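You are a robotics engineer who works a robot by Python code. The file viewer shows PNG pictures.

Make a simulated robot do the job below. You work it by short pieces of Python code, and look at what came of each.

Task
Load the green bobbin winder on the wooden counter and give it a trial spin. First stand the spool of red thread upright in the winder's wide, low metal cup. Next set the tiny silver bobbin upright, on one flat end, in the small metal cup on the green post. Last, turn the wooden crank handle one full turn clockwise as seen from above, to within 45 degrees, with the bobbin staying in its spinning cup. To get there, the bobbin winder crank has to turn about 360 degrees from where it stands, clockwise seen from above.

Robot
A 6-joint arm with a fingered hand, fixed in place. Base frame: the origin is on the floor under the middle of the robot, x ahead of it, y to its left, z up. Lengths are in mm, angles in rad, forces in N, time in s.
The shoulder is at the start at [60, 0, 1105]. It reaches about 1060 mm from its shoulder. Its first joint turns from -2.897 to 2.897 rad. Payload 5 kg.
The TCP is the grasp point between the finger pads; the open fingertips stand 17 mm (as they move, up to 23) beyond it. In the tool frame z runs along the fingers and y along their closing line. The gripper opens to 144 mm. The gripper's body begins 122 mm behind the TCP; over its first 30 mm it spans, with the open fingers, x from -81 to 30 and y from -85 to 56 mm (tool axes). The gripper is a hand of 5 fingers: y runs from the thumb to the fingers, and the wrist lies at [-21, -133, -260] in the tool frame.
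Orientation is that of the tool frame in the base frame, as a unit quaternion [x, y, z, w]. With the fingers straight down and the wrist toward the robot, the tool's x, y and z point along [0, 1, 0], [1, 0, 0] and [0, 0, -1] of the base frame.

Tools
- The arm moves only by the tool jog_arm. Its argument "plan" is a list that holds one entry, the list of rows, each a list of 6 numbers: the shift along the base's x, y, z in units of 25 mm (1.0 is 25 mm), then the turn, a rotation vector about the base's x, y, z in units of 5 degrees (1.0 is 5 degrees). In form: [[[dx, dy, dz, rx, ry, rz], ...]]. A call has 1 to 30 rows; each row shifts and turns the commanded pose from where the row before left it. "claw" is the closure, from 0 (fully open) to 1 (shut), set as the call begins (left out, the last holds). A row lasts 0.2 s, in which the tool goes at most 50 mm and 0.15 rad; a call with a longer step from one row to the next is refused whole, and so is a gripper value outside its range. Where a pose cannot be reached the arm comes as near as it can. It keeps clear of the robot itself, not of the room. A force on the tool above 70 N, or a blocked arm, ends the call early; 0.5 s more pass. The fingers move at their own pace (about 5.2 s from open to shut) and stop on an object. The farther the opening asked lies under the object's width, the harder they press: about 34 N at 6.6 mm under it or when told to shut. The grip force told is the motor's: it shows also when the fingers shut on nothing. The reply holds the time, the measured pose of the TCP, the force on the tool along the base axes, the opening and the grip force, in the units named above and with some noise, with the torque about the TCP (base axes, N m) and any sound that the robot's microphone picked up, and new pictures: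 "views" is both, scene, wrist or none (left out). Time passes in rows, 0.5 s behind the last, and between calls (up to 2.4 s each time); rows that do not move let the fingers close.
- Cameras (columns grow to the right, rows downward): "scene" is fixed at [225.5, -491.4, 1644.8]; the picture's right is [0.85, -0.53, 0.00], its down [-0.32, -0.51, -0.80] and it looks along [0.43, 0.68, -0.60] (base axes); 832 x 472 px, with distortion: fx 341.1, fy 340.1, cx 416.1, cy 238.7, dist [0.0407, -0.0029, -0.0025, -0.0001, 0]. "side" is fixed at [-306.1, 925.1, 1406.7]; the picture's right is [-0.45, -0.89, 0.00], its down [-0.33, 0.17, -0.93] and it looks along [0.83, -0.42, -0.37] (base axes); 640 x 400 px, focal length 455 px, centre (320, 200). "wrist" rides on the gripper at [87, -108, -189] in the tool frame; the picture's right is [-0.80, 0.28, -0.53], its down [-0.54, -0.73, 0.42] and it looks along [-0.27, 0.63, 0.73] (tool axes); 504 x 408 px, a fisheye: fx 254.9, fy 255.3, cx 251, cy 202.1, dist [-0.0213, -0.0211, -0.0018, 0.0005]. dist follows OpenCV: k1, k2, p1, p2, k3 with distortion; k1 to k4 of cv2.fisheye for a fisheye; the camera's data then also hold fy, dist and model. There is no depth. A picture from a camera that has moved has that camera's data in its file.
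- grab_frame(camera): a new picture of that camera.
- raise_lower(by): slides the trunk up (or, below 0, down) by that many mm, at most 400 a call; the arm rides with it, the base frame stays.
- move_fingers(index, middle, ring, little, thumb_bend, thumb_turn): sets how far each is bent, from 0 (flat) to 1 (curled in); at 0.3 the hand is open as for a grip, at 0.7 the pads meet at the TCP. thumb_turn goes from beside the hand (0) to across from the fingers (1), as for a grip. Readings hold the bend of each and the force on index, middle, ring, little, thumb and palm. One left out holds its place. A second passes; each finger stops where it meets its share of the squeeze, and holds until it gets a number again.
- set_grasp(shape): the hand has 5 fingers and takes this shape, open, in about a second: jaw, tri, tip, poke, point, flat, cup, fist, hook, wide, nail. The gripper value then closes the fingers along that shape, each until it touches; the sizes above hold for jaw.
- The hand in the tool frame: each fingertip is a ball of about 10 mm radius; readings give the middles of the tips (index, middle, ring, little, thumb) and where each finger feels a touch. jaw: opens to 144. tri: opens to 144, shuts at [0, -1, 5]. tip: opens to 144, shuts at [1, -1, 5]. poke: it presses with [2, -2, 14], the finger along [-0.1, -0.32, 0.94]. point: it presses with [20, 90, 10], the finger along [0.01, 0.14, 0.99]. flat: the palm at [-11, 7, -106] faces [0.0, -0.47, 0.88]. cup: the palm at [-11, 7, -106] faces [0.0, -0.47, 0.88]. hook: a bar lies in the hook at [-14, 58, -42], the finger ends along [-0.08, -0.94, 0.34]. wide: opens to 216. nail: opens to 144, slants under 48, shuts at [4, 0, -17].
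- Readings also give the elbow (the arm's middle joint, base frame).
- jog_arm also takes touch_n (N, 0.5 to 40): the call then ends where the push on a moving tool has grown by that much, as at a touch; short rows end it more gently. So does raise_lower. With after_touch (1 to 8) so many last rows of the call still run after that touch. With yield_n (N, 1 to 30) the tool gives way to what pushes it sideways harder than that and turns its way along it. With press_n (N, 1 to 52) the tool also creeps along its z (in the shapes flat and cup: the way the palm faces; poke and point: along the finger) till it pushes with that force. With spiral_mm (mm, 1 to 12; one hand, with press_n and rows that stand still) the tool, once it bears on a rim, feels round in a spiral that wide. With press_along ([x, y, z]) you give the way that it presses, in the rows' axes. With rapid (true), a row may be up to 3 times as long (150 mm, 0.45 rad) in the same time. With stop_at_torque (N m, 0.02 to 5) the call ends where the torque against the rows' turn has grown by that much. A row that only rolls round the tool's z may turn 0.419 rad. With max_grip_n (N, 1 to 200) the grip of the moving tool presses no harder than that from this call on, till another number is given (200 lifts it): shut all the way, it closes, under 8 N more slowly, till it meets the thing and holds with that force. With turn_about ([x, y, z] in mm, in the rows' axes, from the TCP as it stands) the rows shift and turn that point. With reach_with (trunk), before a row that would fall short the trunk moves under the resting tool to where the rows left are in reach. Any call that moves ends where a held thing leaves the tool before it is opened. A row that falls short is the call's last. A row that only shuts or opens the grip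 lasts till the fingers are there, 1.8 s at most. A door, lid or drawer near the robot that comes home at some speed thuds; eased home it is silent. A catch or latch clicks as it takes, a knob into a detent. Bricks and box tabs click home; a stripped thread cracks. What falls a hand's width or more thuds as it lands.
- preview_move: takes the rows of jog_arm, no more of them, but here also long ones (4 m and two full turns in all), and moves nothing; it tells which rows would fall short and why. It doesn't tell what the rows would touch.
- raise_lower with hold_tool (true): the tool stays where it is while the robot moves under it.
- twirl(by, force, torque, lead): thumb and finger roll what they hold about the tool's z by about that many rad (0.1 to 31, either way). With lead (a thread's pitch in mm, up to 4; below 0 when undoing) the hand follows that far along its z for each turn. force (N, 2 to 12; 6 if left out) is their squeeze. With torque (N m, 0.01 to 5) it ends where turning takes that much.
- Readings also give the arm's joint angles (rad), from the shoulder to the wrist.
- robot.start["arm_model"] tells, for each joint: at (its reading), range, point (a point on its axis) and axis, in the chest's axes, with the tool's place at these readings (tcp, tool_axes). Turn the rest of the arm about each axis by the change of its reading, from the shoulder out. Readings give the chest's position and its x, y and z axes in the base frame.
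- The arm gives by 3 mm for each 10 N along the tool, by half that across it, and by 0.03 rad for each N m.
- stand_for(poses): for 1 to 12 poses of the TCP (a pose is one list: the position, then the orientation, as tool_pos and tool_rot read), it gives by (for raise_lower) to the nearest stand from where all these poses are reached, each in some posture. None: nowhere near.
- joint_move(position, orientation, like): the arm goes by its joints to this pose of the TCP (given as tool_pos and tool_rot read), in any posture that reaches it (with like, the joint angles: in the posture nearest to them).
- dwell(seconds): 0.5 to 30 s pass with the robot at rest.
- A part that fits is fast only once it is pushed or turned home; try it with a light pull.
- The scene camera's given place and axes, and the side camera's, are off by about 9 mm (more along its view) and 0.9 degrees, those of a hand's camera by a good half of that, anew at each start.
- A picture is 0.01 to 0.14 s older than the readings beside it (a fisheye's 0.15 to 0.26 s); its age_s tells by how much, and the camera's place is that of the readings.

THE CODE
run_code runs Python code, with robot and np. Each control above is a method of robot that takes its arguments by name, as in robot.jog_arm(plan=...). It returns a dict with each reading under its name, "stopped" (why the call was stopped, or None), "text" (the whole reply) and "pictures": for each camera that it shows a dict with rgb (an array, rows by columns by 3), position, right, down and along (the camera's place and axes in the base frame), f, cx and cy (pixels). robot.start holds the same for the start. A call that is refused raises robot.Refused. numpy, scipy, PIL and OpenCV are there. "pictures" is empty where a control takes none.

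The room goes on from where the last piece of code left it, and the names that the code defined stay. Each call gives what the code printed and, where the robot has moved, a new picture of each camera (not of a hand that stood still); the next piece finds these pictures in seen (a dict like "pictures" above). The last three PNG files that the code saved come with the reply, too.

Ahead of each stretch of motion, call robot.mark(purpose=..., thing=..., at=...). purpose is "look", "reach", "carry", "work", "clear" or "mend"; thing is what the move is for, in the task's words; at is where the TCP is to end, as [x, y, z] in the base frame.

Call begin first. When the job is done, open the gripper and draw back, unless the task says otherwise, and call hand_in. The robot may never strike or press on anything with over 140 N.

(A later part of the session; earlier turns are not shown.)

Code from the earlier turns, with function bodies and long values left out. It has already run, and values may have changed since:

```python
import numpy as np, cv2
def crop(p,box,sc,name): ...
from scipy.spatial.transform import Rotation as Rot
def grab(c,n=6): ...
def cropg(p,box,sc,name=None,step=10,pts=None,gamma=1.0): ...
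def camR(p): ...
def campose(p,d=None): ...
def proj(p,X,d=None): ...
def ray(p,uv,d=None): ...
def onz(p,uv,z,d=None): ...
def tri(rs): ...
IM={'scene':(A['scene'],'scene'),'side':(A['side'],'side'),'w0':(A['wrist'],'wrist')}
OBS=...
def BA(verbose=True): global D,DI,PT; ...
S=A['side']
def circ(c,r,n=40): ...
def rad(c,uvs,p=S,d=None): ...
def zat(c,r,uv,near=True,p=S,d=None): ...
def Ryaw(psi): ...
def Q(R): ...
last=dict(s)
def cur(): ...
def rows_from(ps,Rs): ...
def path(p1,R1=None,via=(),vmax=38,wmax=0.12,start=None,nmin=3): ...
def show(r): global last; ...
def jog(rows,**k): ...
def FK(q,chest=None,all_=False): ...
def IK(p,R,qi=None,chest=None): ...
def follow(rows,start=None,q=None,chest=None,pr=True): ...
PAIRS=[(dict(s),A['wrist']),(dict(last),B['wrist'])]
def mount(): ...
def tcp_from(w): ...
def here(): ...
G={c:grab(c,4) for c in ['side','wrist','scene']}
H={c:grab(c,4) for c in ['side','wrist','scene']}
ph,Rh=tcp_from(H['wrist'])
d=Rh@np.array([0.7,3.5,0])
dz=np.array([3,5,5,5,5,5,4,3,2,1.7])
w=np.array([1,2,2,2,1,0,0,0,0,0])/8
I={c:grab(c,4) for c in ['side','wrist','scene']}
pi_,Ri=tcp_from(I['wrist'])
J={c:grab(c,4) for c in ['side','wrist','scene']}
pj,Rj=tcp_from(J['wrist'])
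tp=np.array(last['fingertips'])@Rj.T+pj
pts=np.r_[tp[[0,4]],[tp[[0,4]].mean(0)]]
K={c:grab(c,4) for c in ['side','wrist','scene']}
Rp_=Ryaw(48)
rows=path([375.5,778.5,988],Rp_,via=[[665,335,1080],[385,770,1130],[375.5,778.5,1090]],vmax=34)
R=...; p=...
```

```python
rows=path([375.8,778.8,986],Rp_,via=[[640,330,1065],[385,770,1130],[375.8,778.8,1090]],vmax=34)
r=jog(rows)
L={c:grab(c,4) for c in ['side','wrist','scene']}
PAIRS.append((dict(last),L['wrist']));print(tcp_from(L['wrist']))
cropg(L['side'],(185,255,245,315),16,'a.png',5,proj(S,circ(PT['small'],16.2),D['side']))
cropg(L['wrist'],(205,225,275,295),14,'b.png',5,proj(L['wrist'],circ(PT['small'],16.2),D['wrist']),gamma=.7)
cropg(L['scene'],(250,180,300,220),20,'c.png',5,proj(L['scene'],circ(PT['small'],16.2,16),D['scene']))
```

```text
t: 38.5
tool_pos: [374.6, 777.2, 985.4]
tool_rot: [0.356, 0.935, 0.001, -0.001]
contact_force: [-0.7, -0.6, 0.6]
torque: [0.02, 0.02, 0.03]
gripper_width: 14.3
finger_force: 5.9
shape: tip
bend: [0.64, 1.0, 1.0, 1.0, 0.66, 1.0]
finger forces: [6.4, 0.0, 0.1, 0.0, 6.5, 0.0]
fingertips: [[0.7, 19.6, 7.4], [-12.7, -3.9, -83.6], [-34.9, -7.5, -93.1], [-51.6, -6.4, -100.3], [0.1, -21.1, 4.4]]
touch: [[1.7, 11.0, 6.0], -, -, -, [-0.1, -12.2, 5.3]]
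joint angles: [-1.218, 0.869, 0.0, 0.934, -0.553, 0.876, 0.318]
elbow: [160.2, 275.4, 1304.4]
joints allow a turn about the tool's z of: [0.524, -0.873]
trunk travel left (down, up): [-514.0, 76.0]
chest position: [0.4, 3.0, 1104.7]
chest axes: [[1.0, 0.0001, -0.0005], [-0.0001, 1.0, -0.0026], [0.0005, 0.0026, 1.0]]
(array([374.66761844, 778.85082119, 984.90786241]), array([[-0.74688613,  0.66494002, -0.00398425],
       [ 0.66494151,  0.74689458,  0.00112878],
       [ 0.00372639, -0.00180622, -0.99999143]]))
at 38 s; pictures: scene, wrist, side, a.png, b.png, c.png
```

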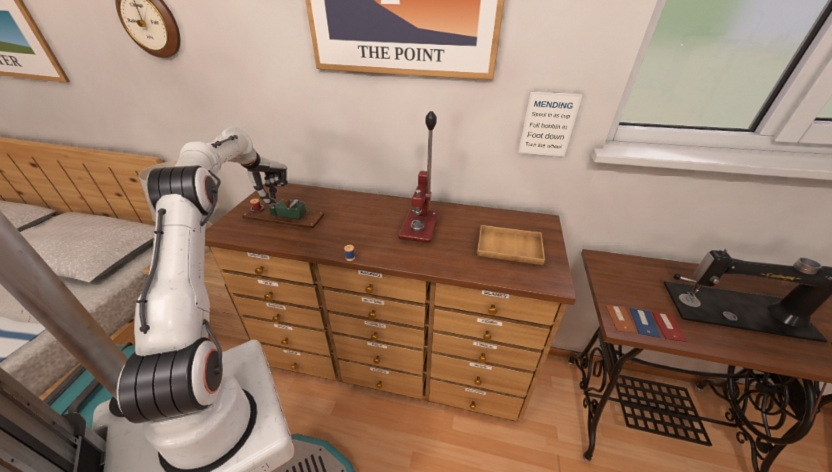

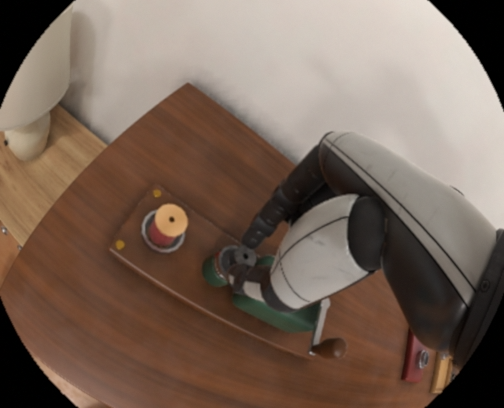

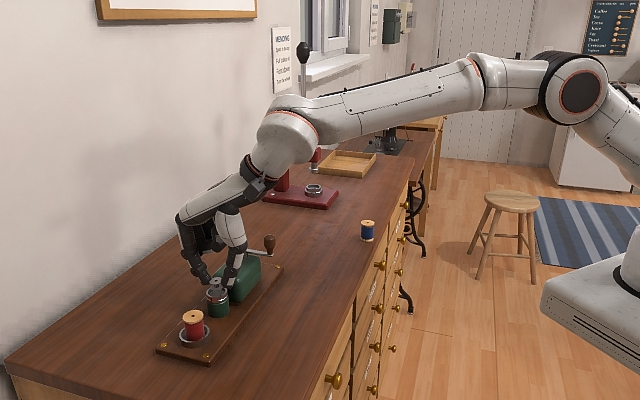

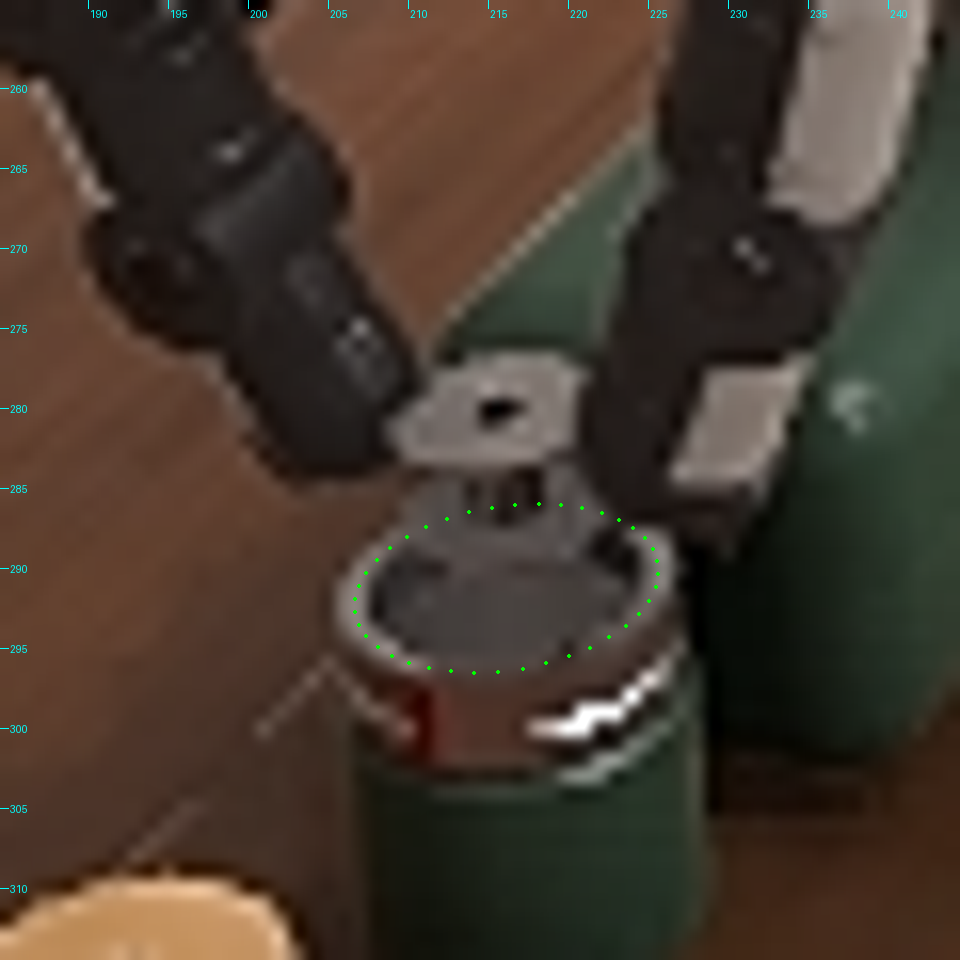

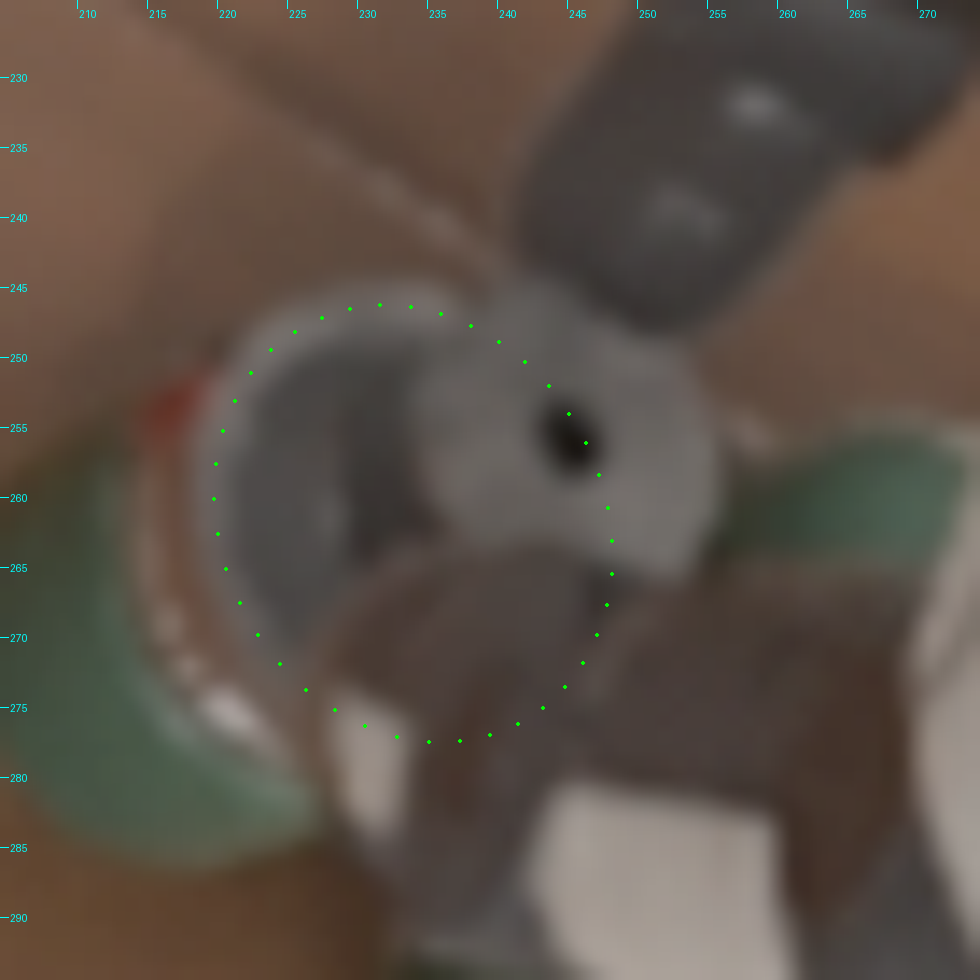

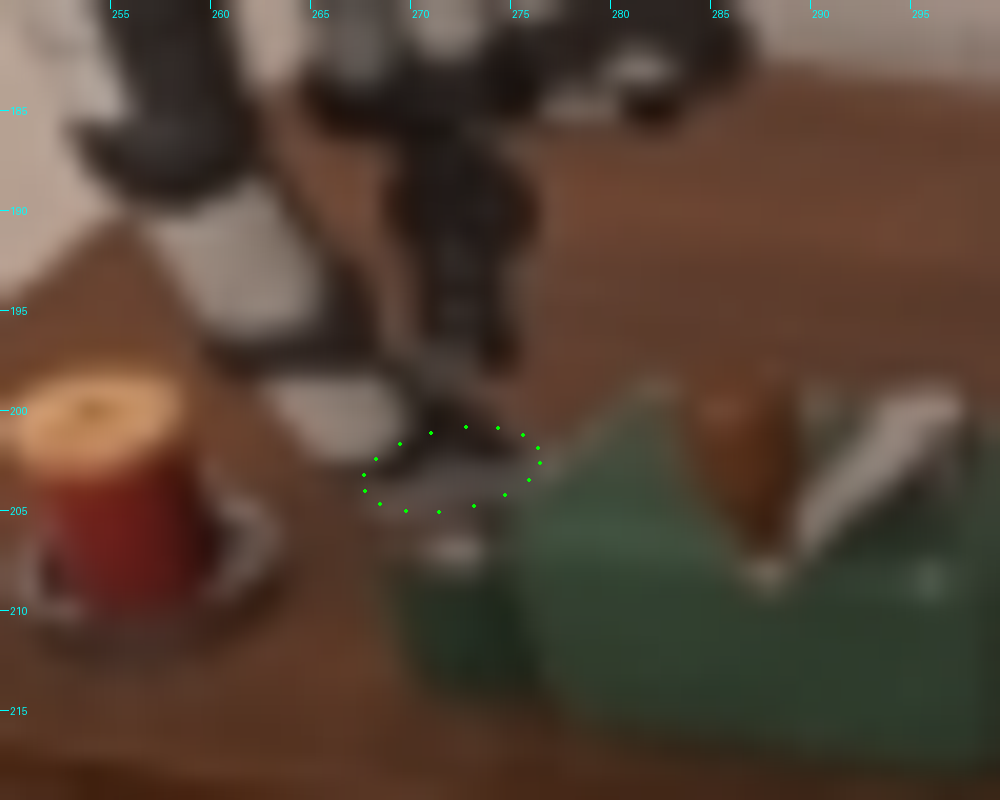

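```python
Xb=tri([ray(S,(215.6,280.1),D['side']),ray(L['wrist'],(245.3,256.0),D['wrist'])])
print(Xb,PT['small'],proj(S,Xb,D['side']),proj(L['wrist'],Xb,D['wrist']))
pl,Rl=tcp_from(L['wrist']);print(Rl.T@(Xb-pl))
for z in (979,980,981): print(onz(S,(215.6,280.1),z,D['side']),onz(L['wrist'],(245.3,256.0),z,D['wrist']))
cropg(L['wrist'],(295,285,365,370),12,'a.png',5,proj(L['wrist'],[PT['hub'],PT['knob']],D['wrist']))
```

```text
[373.53255359 778.74188099 980.76903793] [375.43416003 778.95894586 957.11140925] [[215.42680869 280.03861635]] [[245.20647409 256.32408503]]
[ 0.75990246 -0.82864124  4.14318841]
[376.02492451 777.9408603  979.        ] [374.97951409 779.23161856 979.        ]
[374.4326274  778.27148569 980.        ] [374.28313083 779.10829801 980.        ]
[372.84033029 778.60211108 981.        ] [373.58674758 778.98497746 981.        ]
at 38 s; pictures: a.png
```

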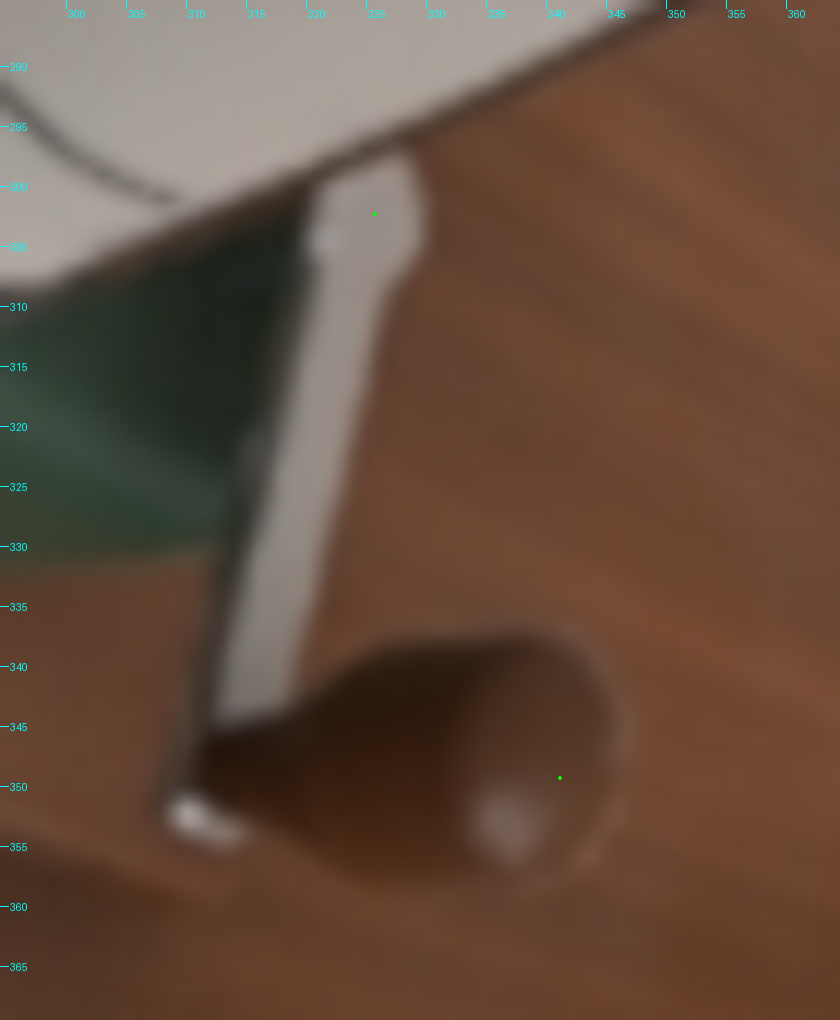

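```python
dz=[2,3,3,2]+[0.8]*12
rows=[[1.4/50*(i<2),0.2/50*(i<2),-z/25,0,0,0] for i,z in enumerate(dz)]
r=jog(rows,touch_n=2)
M={c:grab(c,4) for c in ['side','wrist','scene']}
PAIRS.append((dict(last),M['wrist']));print(tcp_from(M['wrist'])[0])
cropg(M['side'],(190,265,245,315),18,'a.png',5,proj(S,[PT['small']+[0,0,z] for z in (6,9,12)],D['side']),gamma=.7)
cropg(M['wrist'],(205,225,275,295),14,'b.png',5,proj(M['wrist'],[PT['small']+[0,0,z] for z in (6,9,12)],D['wrist']),gamma=.7)
```

```text
t: 41.3
tool_pos: [375.4, 780.2, 972.5]
tool_rot: [0.357, 0.934, 0.0, -0.002]
contact_force: [0.4, -0.6, 1.2]
torque: [0.0, 0.0, 0.01]
gripper_width: 13.8
finger_force: 5.9
shape: tip
bend: [0.64, 1.0, 1.0, 1.0, 0.66, 1.0]
finger forces: [6.9, 0.0, 0.1, 0.0, 7.5, 0.0]
fingertips: [[0.7, 19.6, 7.4], [-12.7, -3.9, -83.6], [-34.9, -7.5, -93.1], [-51.6, -6.4, -100.3], [0.1, -21.1, 4.4]]
touch: [[0.9, 11.7, 6.6], -, -, -, [0.0, -13.0, 6.5]]
joint angles: [-1.218, 0.888, 0.0, 0.93, -0.555, 0.857, 0.333]
elbow: [164.0, 279.3, 1296.0]
joints allow a turn about the tool's z of: [0.524, -0.873]
trunk travel left (down, up): [-514.0, 76.0]
chest position: [0.3, 3.0, 1104.7]
chest axes: [[1.0, 0.0, -0.0004], [0.0, 1.0, -0.0025], [0.0004, 0.0025, 1.0]]
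stopped in row 12: the force on the tool changed by as much as was asked; the commanded pose now lies on the row's line, as far along as the tool got
[375.09658971 780.29755154 972.11066014]
at 41 s; pictures: scene, wrist, side, a.png, b.png
```

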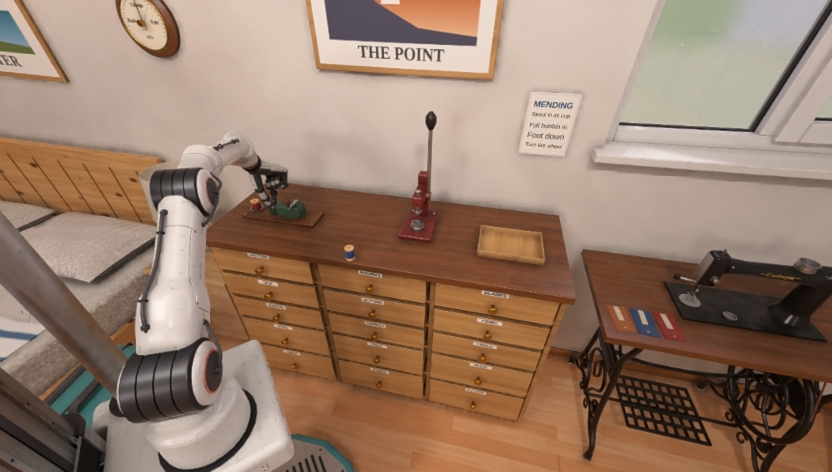

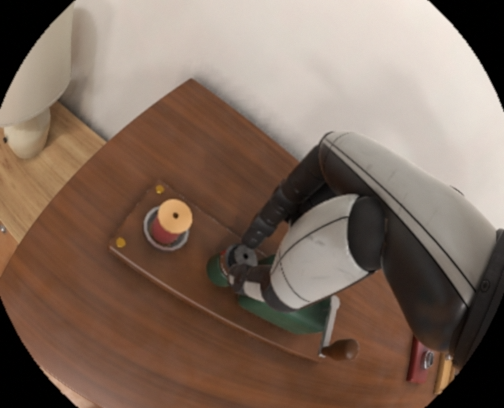

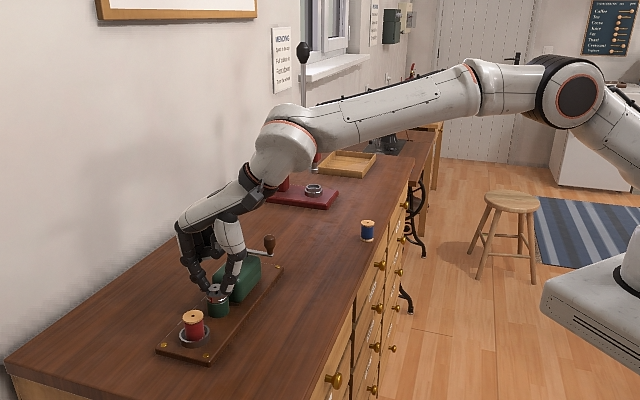

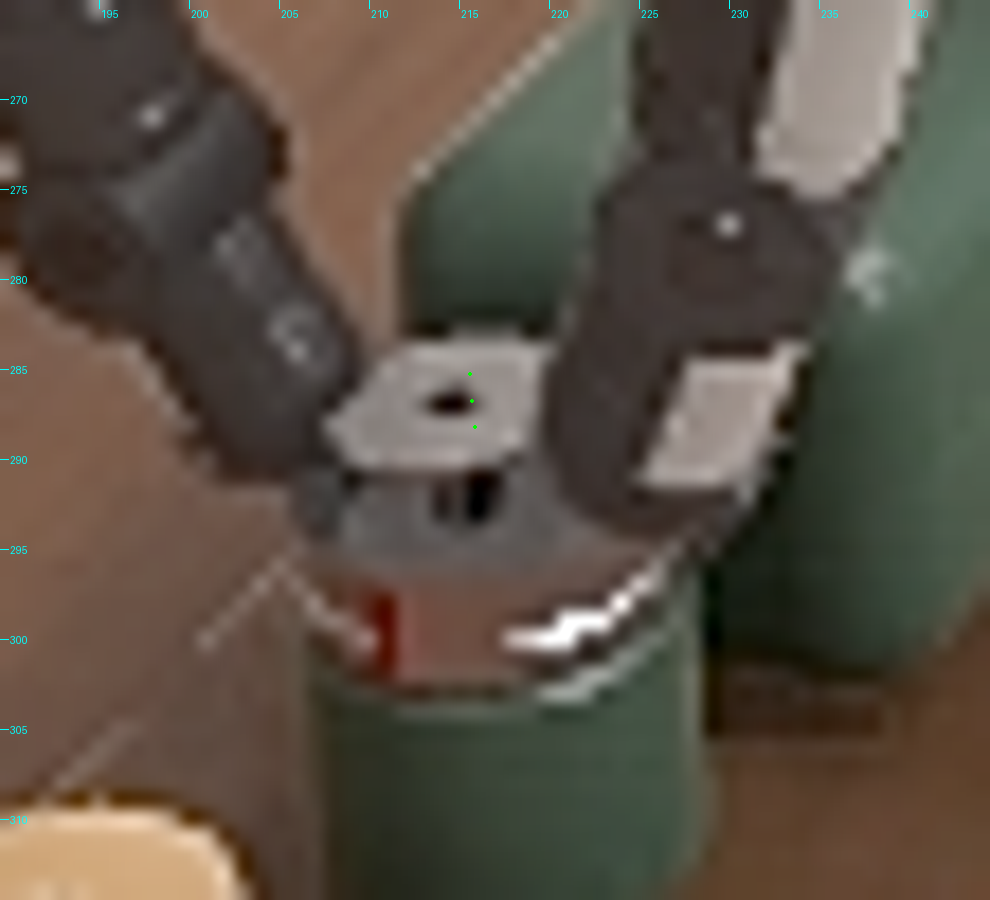

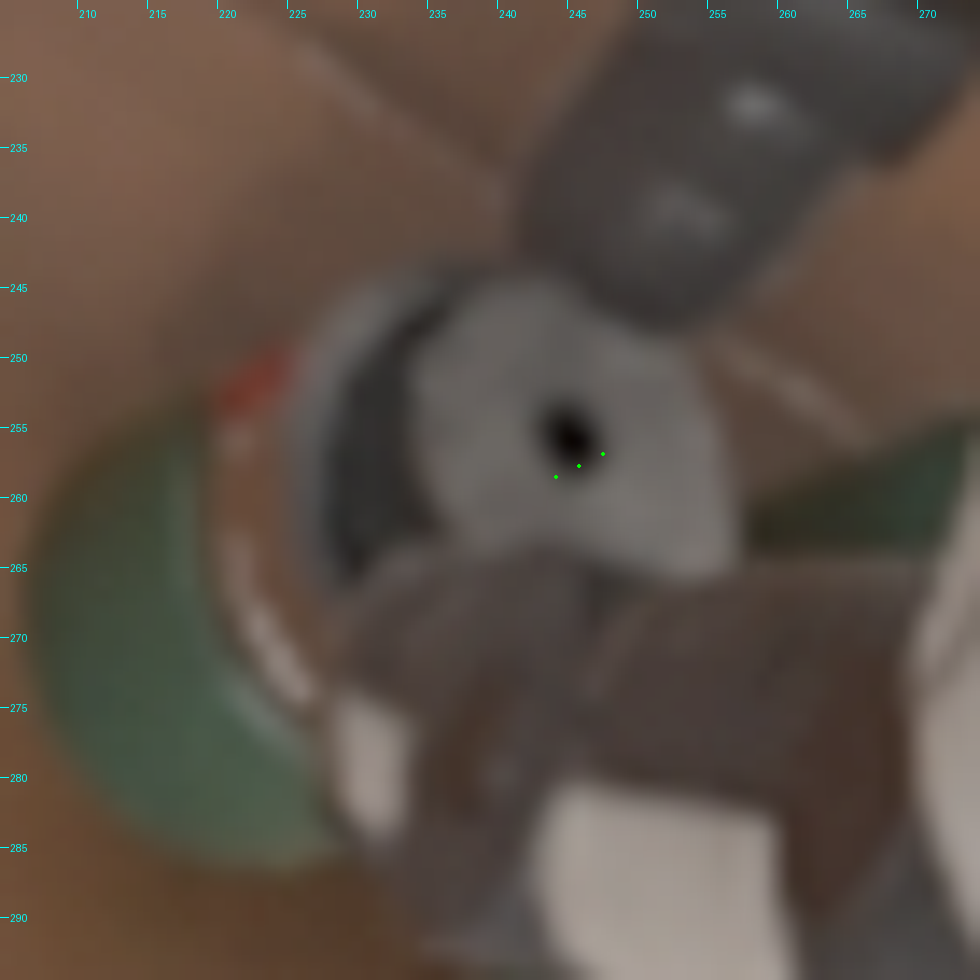

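```python
Xb=tri([ray(S,(214.4,286.8),D['side']),ray(M['wrist'],(245.1,256.0),D['wrist'])])
print(Xb,Xb-PT['small'])
cropg(M['wrist'],(215,235,265,285),20,'b.png',5,np.r_[proj(M['wrist'],circ(PT['small'],14.3),D['wrist'])],gamma=.5)
cropg(G['wrist'],(195,255,230,290),28,'a.png',5,np.r_[proj(G['wrist'],circ(PT['small'],14.3),DI['wG'])],gamma=1)
```

```text
[375.09367787 780.99762422 966.69819632] [-0.34048216  2.03867836  9.58678707]
at 41 s; pictures: b.png, a.png
```

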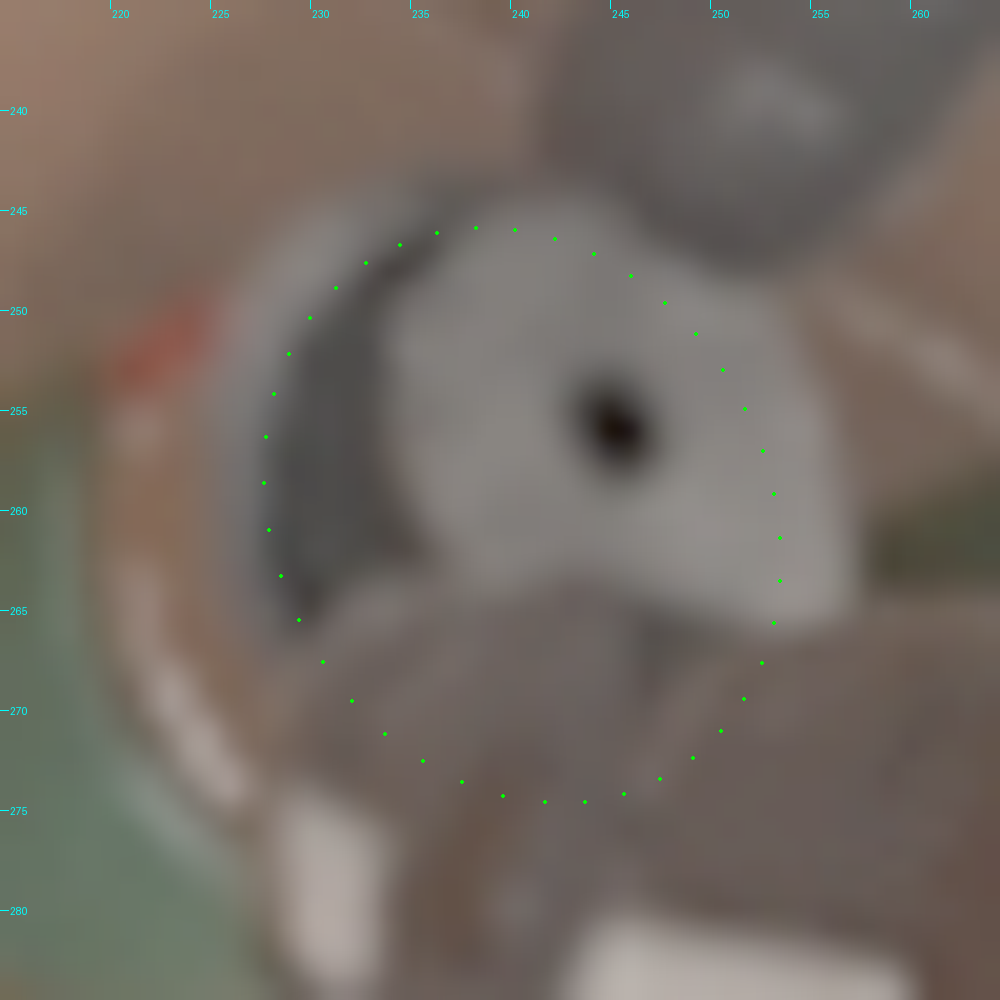

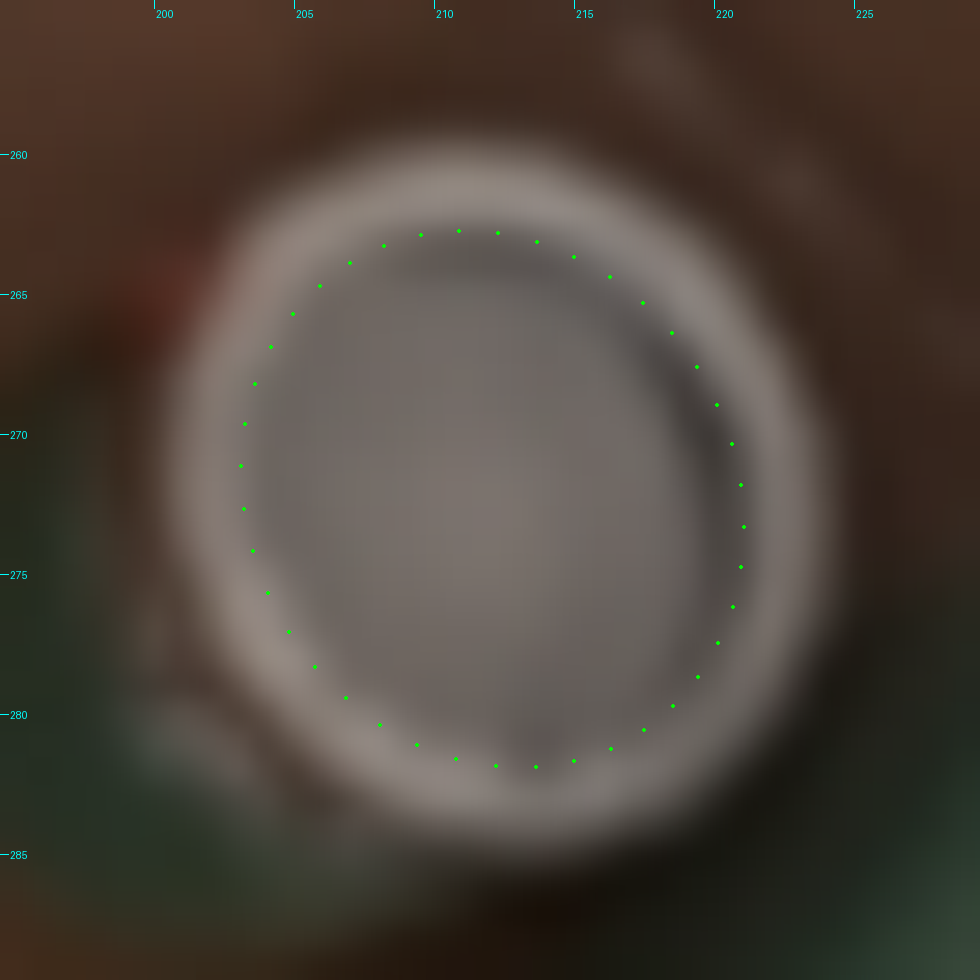

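```python
robot.mark(purpose='clear',thing='tiny silver bobbin',at=[400,700,1085])
r=jog([[0,-0.03,0,0,0,0],[0]*6],claw=0.74)
N={c:grab(c,4) for c in ['side','wrist']}
cropg(N['side'],(190,265,245,315),18,'a.png',5,proj(S,[PT['small']+[0,0,z] for z in (6,)],D['side']),gamma=.7)
cropg(N['wrist'],(205,225,275,295),14,'b.png',5,proj(N['wrist'],[PT['small']+[0,0,z] for z in (6,)],D['wrist']),gamma=.7)
```

```text
t: 43.0
tool_pos: [376.2, 778.7, 970.4]
tool_rot: [0.357, 0.934, 0.0, -0.003]
contact_force: [0.8, 1.1, 0.8]
torque: [0.02, 0.03, -0.02]
gripper_width: 39.0
finger_force: 0.0
shape: tip
bend: [0.58, 0.95, 0.96, 0.97, 0.59, 1.0]
finger forces: [0.1, 0.1, 0.0, 0.0, 0.1, 0.0]
fingertips: [[-0.4, 30.7, 5.8], [-11.8, -6.1, -70.7], [-35.0, -9.6, -79.6], [-51.7, -12.3, -88.7], [0.5, -31.1, 4.1]]
joint angles: [-1.218, 0.885, 0.0, 0.939, -0.553, 0.852, 0.335]
elbow: [162.9, 278.8, 1300.2]
joints allow a turn about the tool's z of: [0.524, -0.873]
trunk travel left (down, up): [-514.0, 76.0]
chest position: [0.4, 3.1, 1104.7]
chest axes: [[1.0, 0.0, -0.0004], [0.0, 1.0, -0.0026], [0.0004, 0.0026, 1.0]]
at 43 s; pictures: scene, wrist, side, a.png, b.png
```

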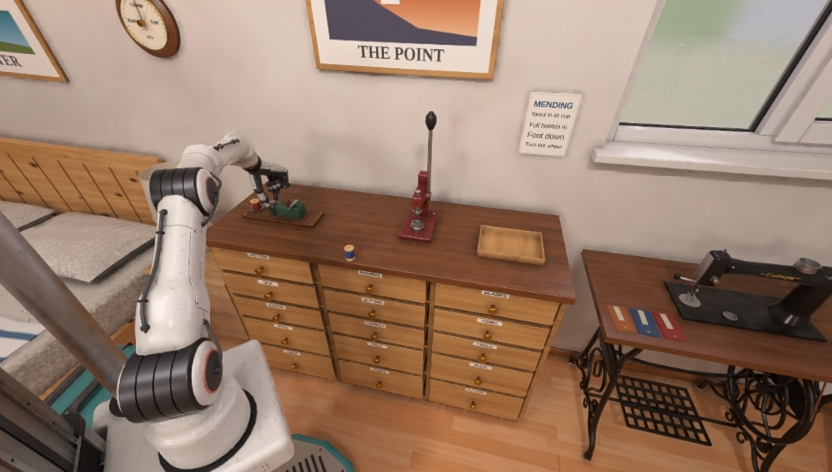

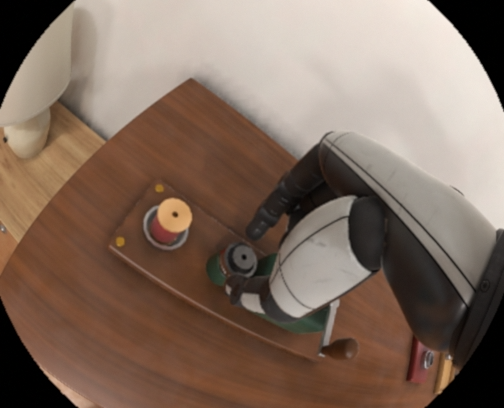

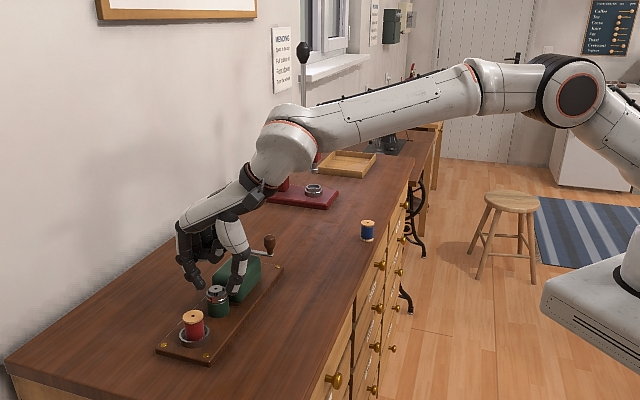

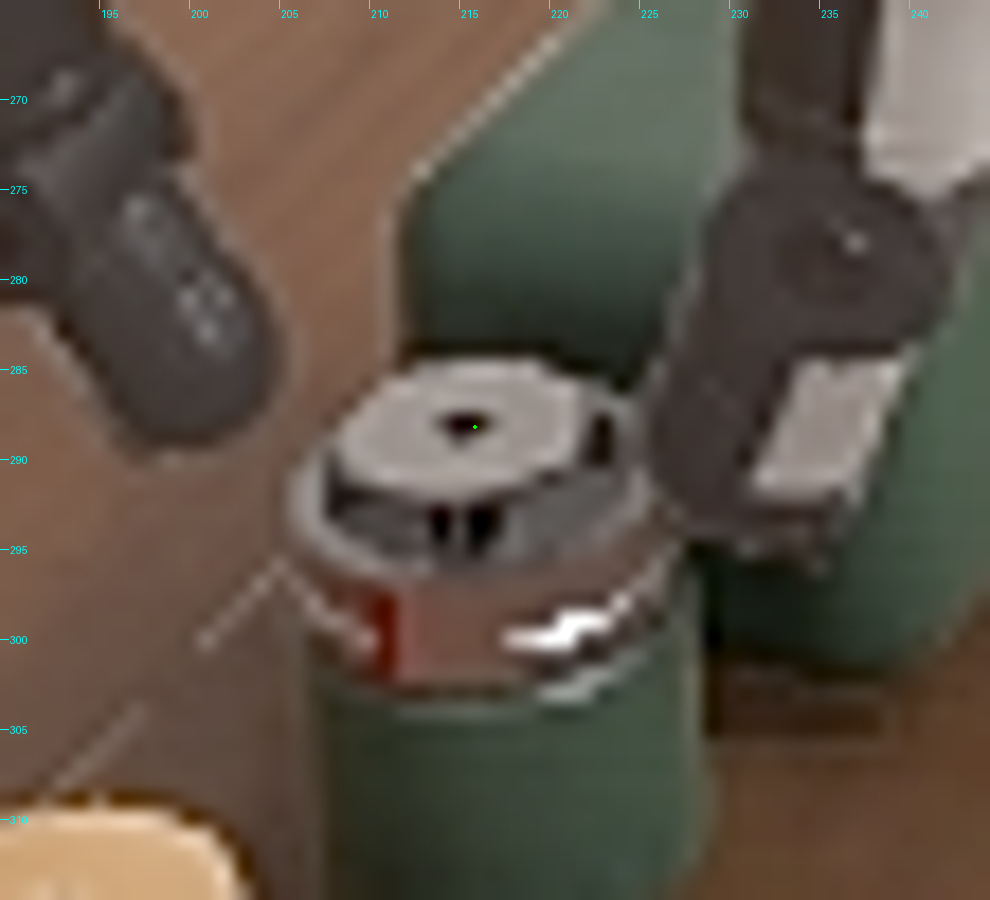

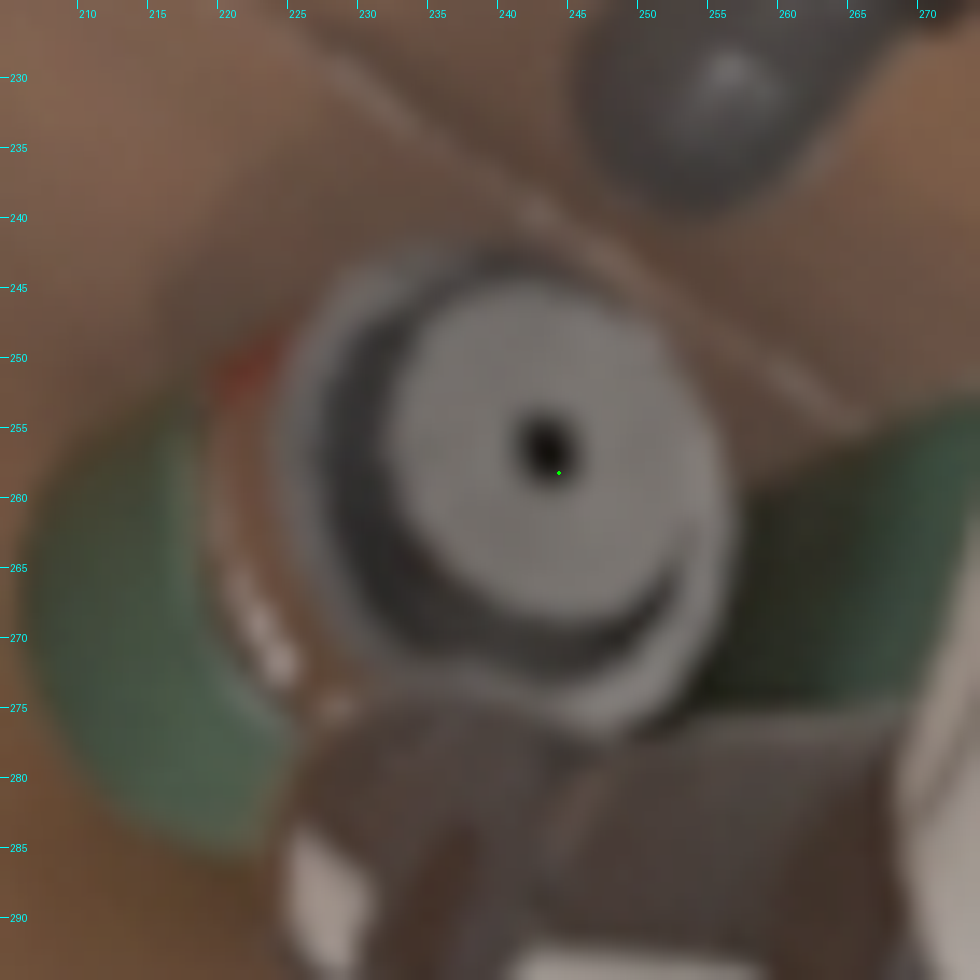

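```python
IM['wL']=(L['wrist'],'wrist');OBS['hub']['wL']=(325.3,302.5);OBS['knob']['wL']=(340,347.8);OBS['small']['wL']=(233.9,261.8)
BA(False);print(PT['hub'],PT['knob'],np.linalg.norm((PT['hub']-PT['knob'])[:2]))
Rk=Ryaw(52)
gk=PT['knob']+3.5*Rk[:,0]
pc,Rc=cur()
robot.mark(purpose='reach',thing='wooden crank handle',at=[float(gk[0]),float(gk[1]),1015])
rows=path([gk[0],gk[1],1078],Rk,via=[[pc[0],pc[1],1070],[pc[0]+5,pc[1]-15,1100]],vmax=28)
r=jog(rows,claw=0.5)
r=robot.set_grasp(shape='tri');show(r)
O={c:grab(c,4) for c in ['side','wrist','scene']}
PAIRS.append((dict(last),O['wrist']))
pts=np.r_[[PT['hub'],PT['knob'],PT['small']],circ(PT['knob']-[0,0,10],11,16)]
cropg(O['wrist'],(130,170,290,310),7,'a.png',10,proj(O['wrist'],pts,D['wrist']))
cropg(O['side'],(200,140,340,320),6,'b.png',10)
```

```text
[450.88695106 703.96804512 985.37993387] [ 411.18615485  664.75622257 1020.55562542] 55.800719051941634
t: 45.6
tool_pos: [408.8, 667.4, 1078.7]
tool_rot: [0.326, 0.945, 0.002, 0.001]
contact_force: [-0.3, 0.6, 0.1]
torque: [0.02, 0.02, 0.01]
gripper_width: 69.4
finger_force: 0.1
shape: tip
bend: [0.5, 0.93, 0.95, 0.96, 0.52, 1.0]
finger forces: [0.1, 0.0, 0.0, 0.1, 0.1, 0.0]
fingertips: [[0.5, 45.2, 5.1], [-11.9, -6.0, -67.4], [-34.4, -10.2, -78.2], [-51.7, -12.1, -88.2], [0.2, -48.2, 4.1]]
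joint angles: [-1.091, 0.504, 0.0, 1.295, -0.382, 0.819, 0.066]
elbow: [155.6, 181.6, 1396.3]
joints allow a turn about the tool's z of: [1.222, -1.222]
trunk travel left (down, up): [-514.0, 76.0]
chest position: [0.5, 2.6, 1104.7]
chest axes: [[1.0, 0.0, -0.0006], [0.0, 1.0, -0.0022], [0.0006, 0.0022, 1.0]]
t: 46.5
tool_pos: [408.5, 667.4, 1078.9]
tool_rot: [0.326, 0.945, 0.002, 0.0]
contact_force: [0.2, -0.6, -0.4]
torque: [-0.02, -0.01, -0.02]
gripper_width: 138.7
finger_force: 0.1
shape: tri
bend: [0.31, 0.34, 0.95, 0.96, 0.3, 0.97]
finger forces: [0.0, 0.0, 0.0, 0.1, 0.0, 0.0]
fingertips: [[10.9, 77.7, 6.1], [-11.0, 74.3, 4.8], [-34.4, -10.2, -78.2], [-51.7, -12.1, -88.2], [0.1, -82.3, 3.5]]
joint angles: [-1.091, 0.506, 0.0, 1.293, -0.384, 0.822, 0.066]
elbow: [153.1, 183.5, 1395.5]
trunk travel left (down, up): [-514.0, 76.0]
chest position: [0.5, 2.6, 1104.7]
chest axes: [[1.0, 0.0, -0.0005], [0.0, 1.0, -0.0022], [0.0005, 0.0022, 1.0]]
at 47 s; pictures: scene, wrist, side, a.png, b.png
```

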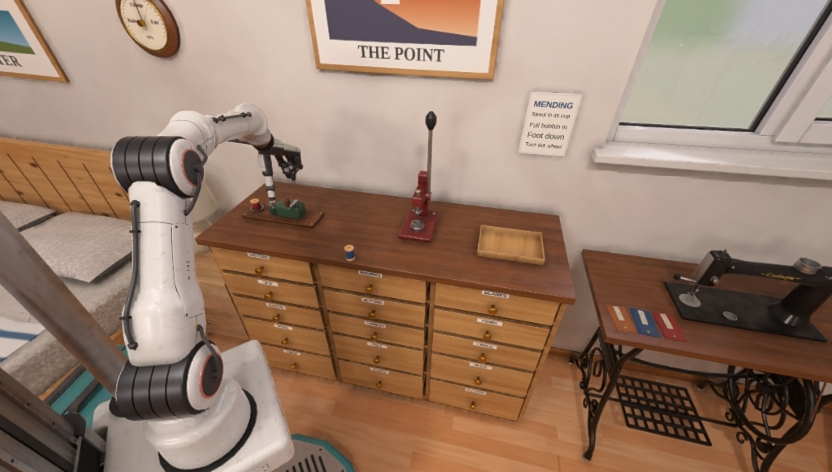

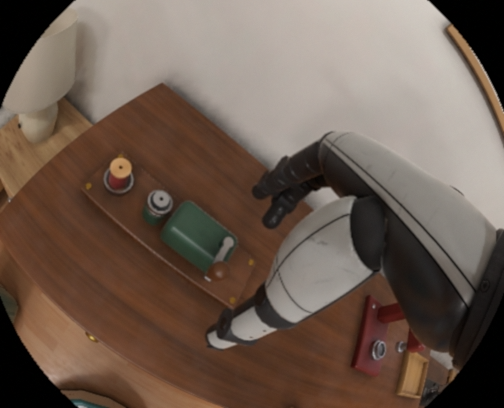

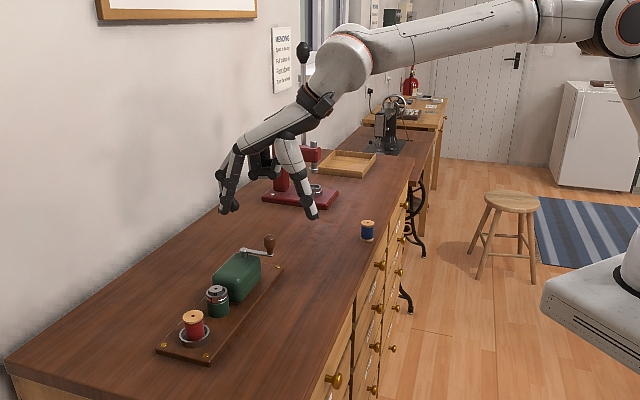

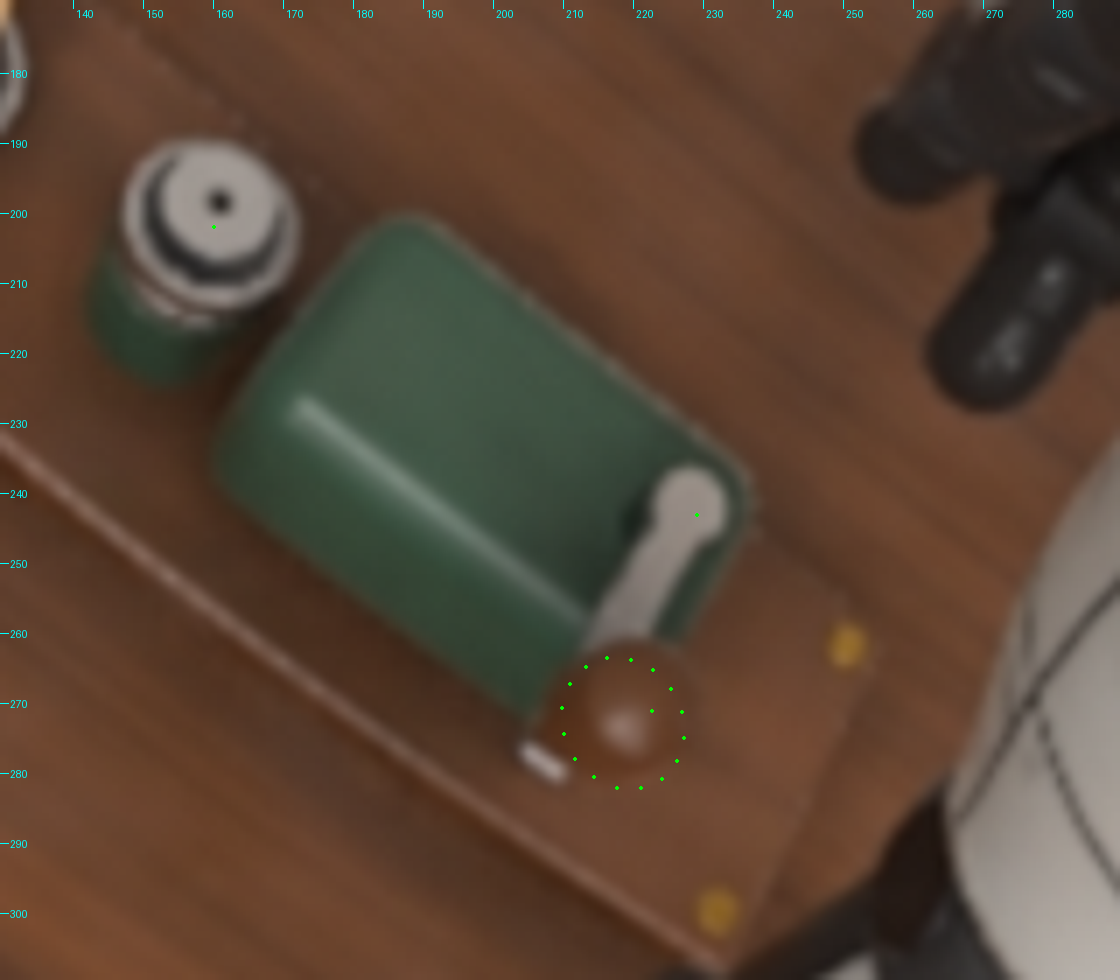

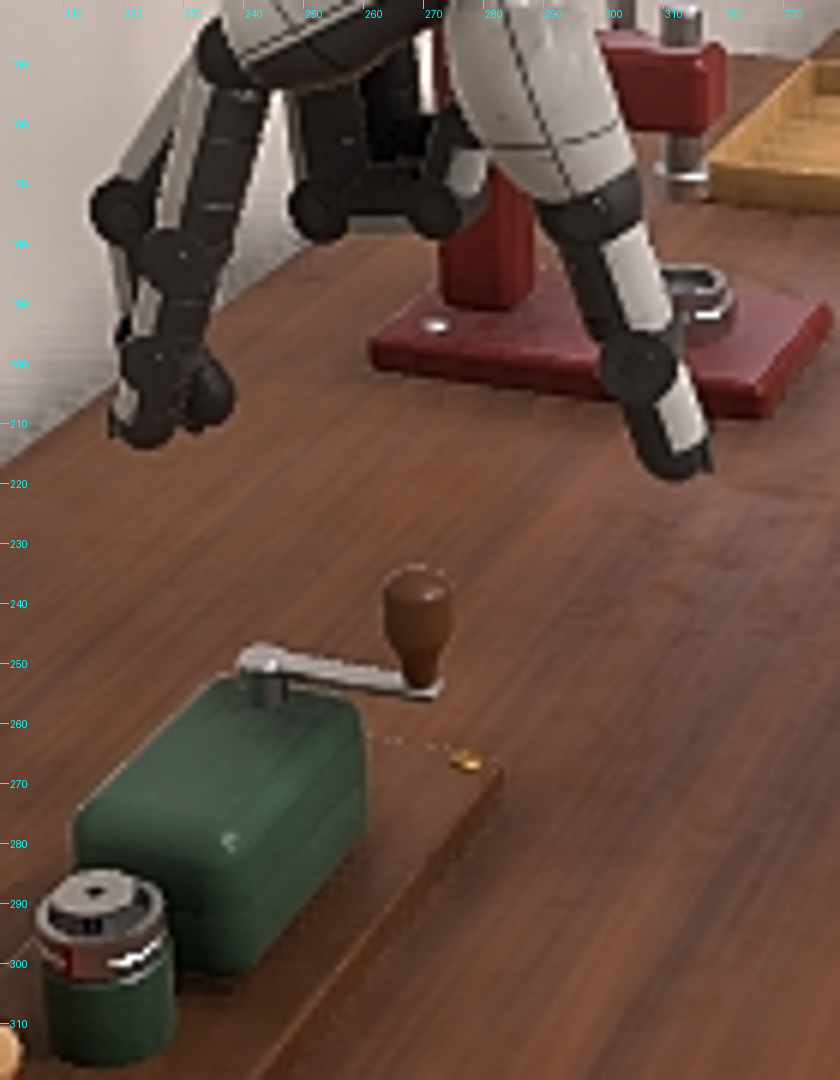

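```python
IM['wO']=(O['wrist'],'wrist');OBS['hub']['wO']=(228.1,241.7);OBS['small']['wO']=(159.7,201.7);OBS['sc_fb']['wO']=(250.5,261.7);OBS['sc_ff']['wO']=(232,299.8);OBS['knob']['wO']=(221.3,269.6)
BA(False);print(PT['hub'],PT['knob'],np.linalg.norm((PT['hub']-PT['knob'])[:2]))
po,Ro=tcp_from(O['wrist']);print(po,last['tool_pos'])
u=(PT['knob']-PT['hub'])[:2];u/=np.linalg.norm(u)
gk=np.r_[PT['hub'][:2]+55.3*u,1014.5]
rows=path(gk,Rk,via=[[gk[0],gk[1],1060]],start=((po+last['tool_pos'])/2,Rk),vmax=7.5);print(len(rows))
r=jog(rows,claw=0.76,max_grip_n=8)
r=jog([[0]*6]*5,claw=1.0)
Pq={c:grab(c,4) for c in ['side','wrist']}
PAIRS.append((dict(last),Pq['wrist']));print(tcp_from(Pq['wrist'])[0])
cropg(Pq['side'],(230,200,310,270),13,'a.png',10)
cropg(Pq['wrist'],(200,200,290,300),10,'b.png',10,gamma=.7)
```

```text
[450.20570243 704.24460244 985.82619754] [ 410.50686696  665.11955708 1020.96523111] 55.738377375726415
[ 408.97094533  668.05771306 1078.94754789] [408.5, 667.4, 1078.9]
12
t: 49.4
tool_pos: [411.0, 664.4, 1015.0]
tool_rot: [0.326, 0.945, 0.002, 0.0]
contact_force: [0.3, -0.1, 0.4]
torque: [-0.02, -0.06, -0.01]
gripper_width: 35.9
finger_force: 0.0
shape: tri
bend: [0.6, 0.6, 0.95, 0.96, 0.6, 1.0]
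finger forces: [0.0, 0.0, 0.0, 0.1, 0.0, 0.0]
fingertips: [[11.5, 26.5, 5.7], [-12.2, 28.4, 4.7], [-35.9, -10.0, -78.2], [-51.7, -12.1, -88.2], [0.3, -29.2, 4.4]]
joint angles: [-1.087, 0.543, 0.0, 1.396, -0.37, 0.66, 0.148]
elbow: [161.9, 191.6, 1386.1]
joints allow a turn about the tool's z of: [1.396, -1.396]
trunk travel left (down, up): [-514.0, 76.0]
chest position: [0.5, 2.6, 1104.7]
chest axes: [[1.0, 0.0, -0.0005], [0.0, 1.0, -0.0021], [0.0005, 0.0021, 1.0]]
t: 52.0
tool_pos: [411.1, 664.7, 1015.0]
tool_rot: [0.327, 0.945, 0.002, 0.0]
contact_force: [1.0, 1.2, 0.1]
mean force: [0.2, 0.66, 0.26]
torque: [0.03, 0.02, 0.01]
gripper_width: 12.1
finger_force: 5.7
shape: tri
bend: [0.67, 0.68, 1.0, 1.0, 0.65, 1.0]
finger forces: [4.8, 2.0, 0.0, 0.0, 5.4, 0.1]
fingertips: [[13.4, 14.0, 5.6], [-11.7, 14.6, 4.9], [-35.0, -7.4, -90.9], [-51.8, -8.8, -98.4], [0.4, -20.4, 4.0]]
touch: [[7.6, 7.9, 6.6], [-7.4, 7.7, 4.2], -, -, [0.7, -10.6, 3.7]]
joint angles: [-1.087, 0.545, 0.0, 1.396, -0.372, 0.658, 0.15]
elbow: [161.9, 191.6, 1386.1]
joints allow a turn about the tool's z of: [1.396, -1.396]
trunk travel left (down, up): [-514.0, 76.0]
chest position: [0.5, 2.7, 1104.7]
chest axes: [[1.0, 0.0, -0.0005], [0.0, 1.0, -0.0022], [0.0005, 0.0022, 1.0]]
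[ 411.48511964  663.90084341 1014.30219658]
at 52 s; pictures: scene, wrist, side, a.png, b.png
```

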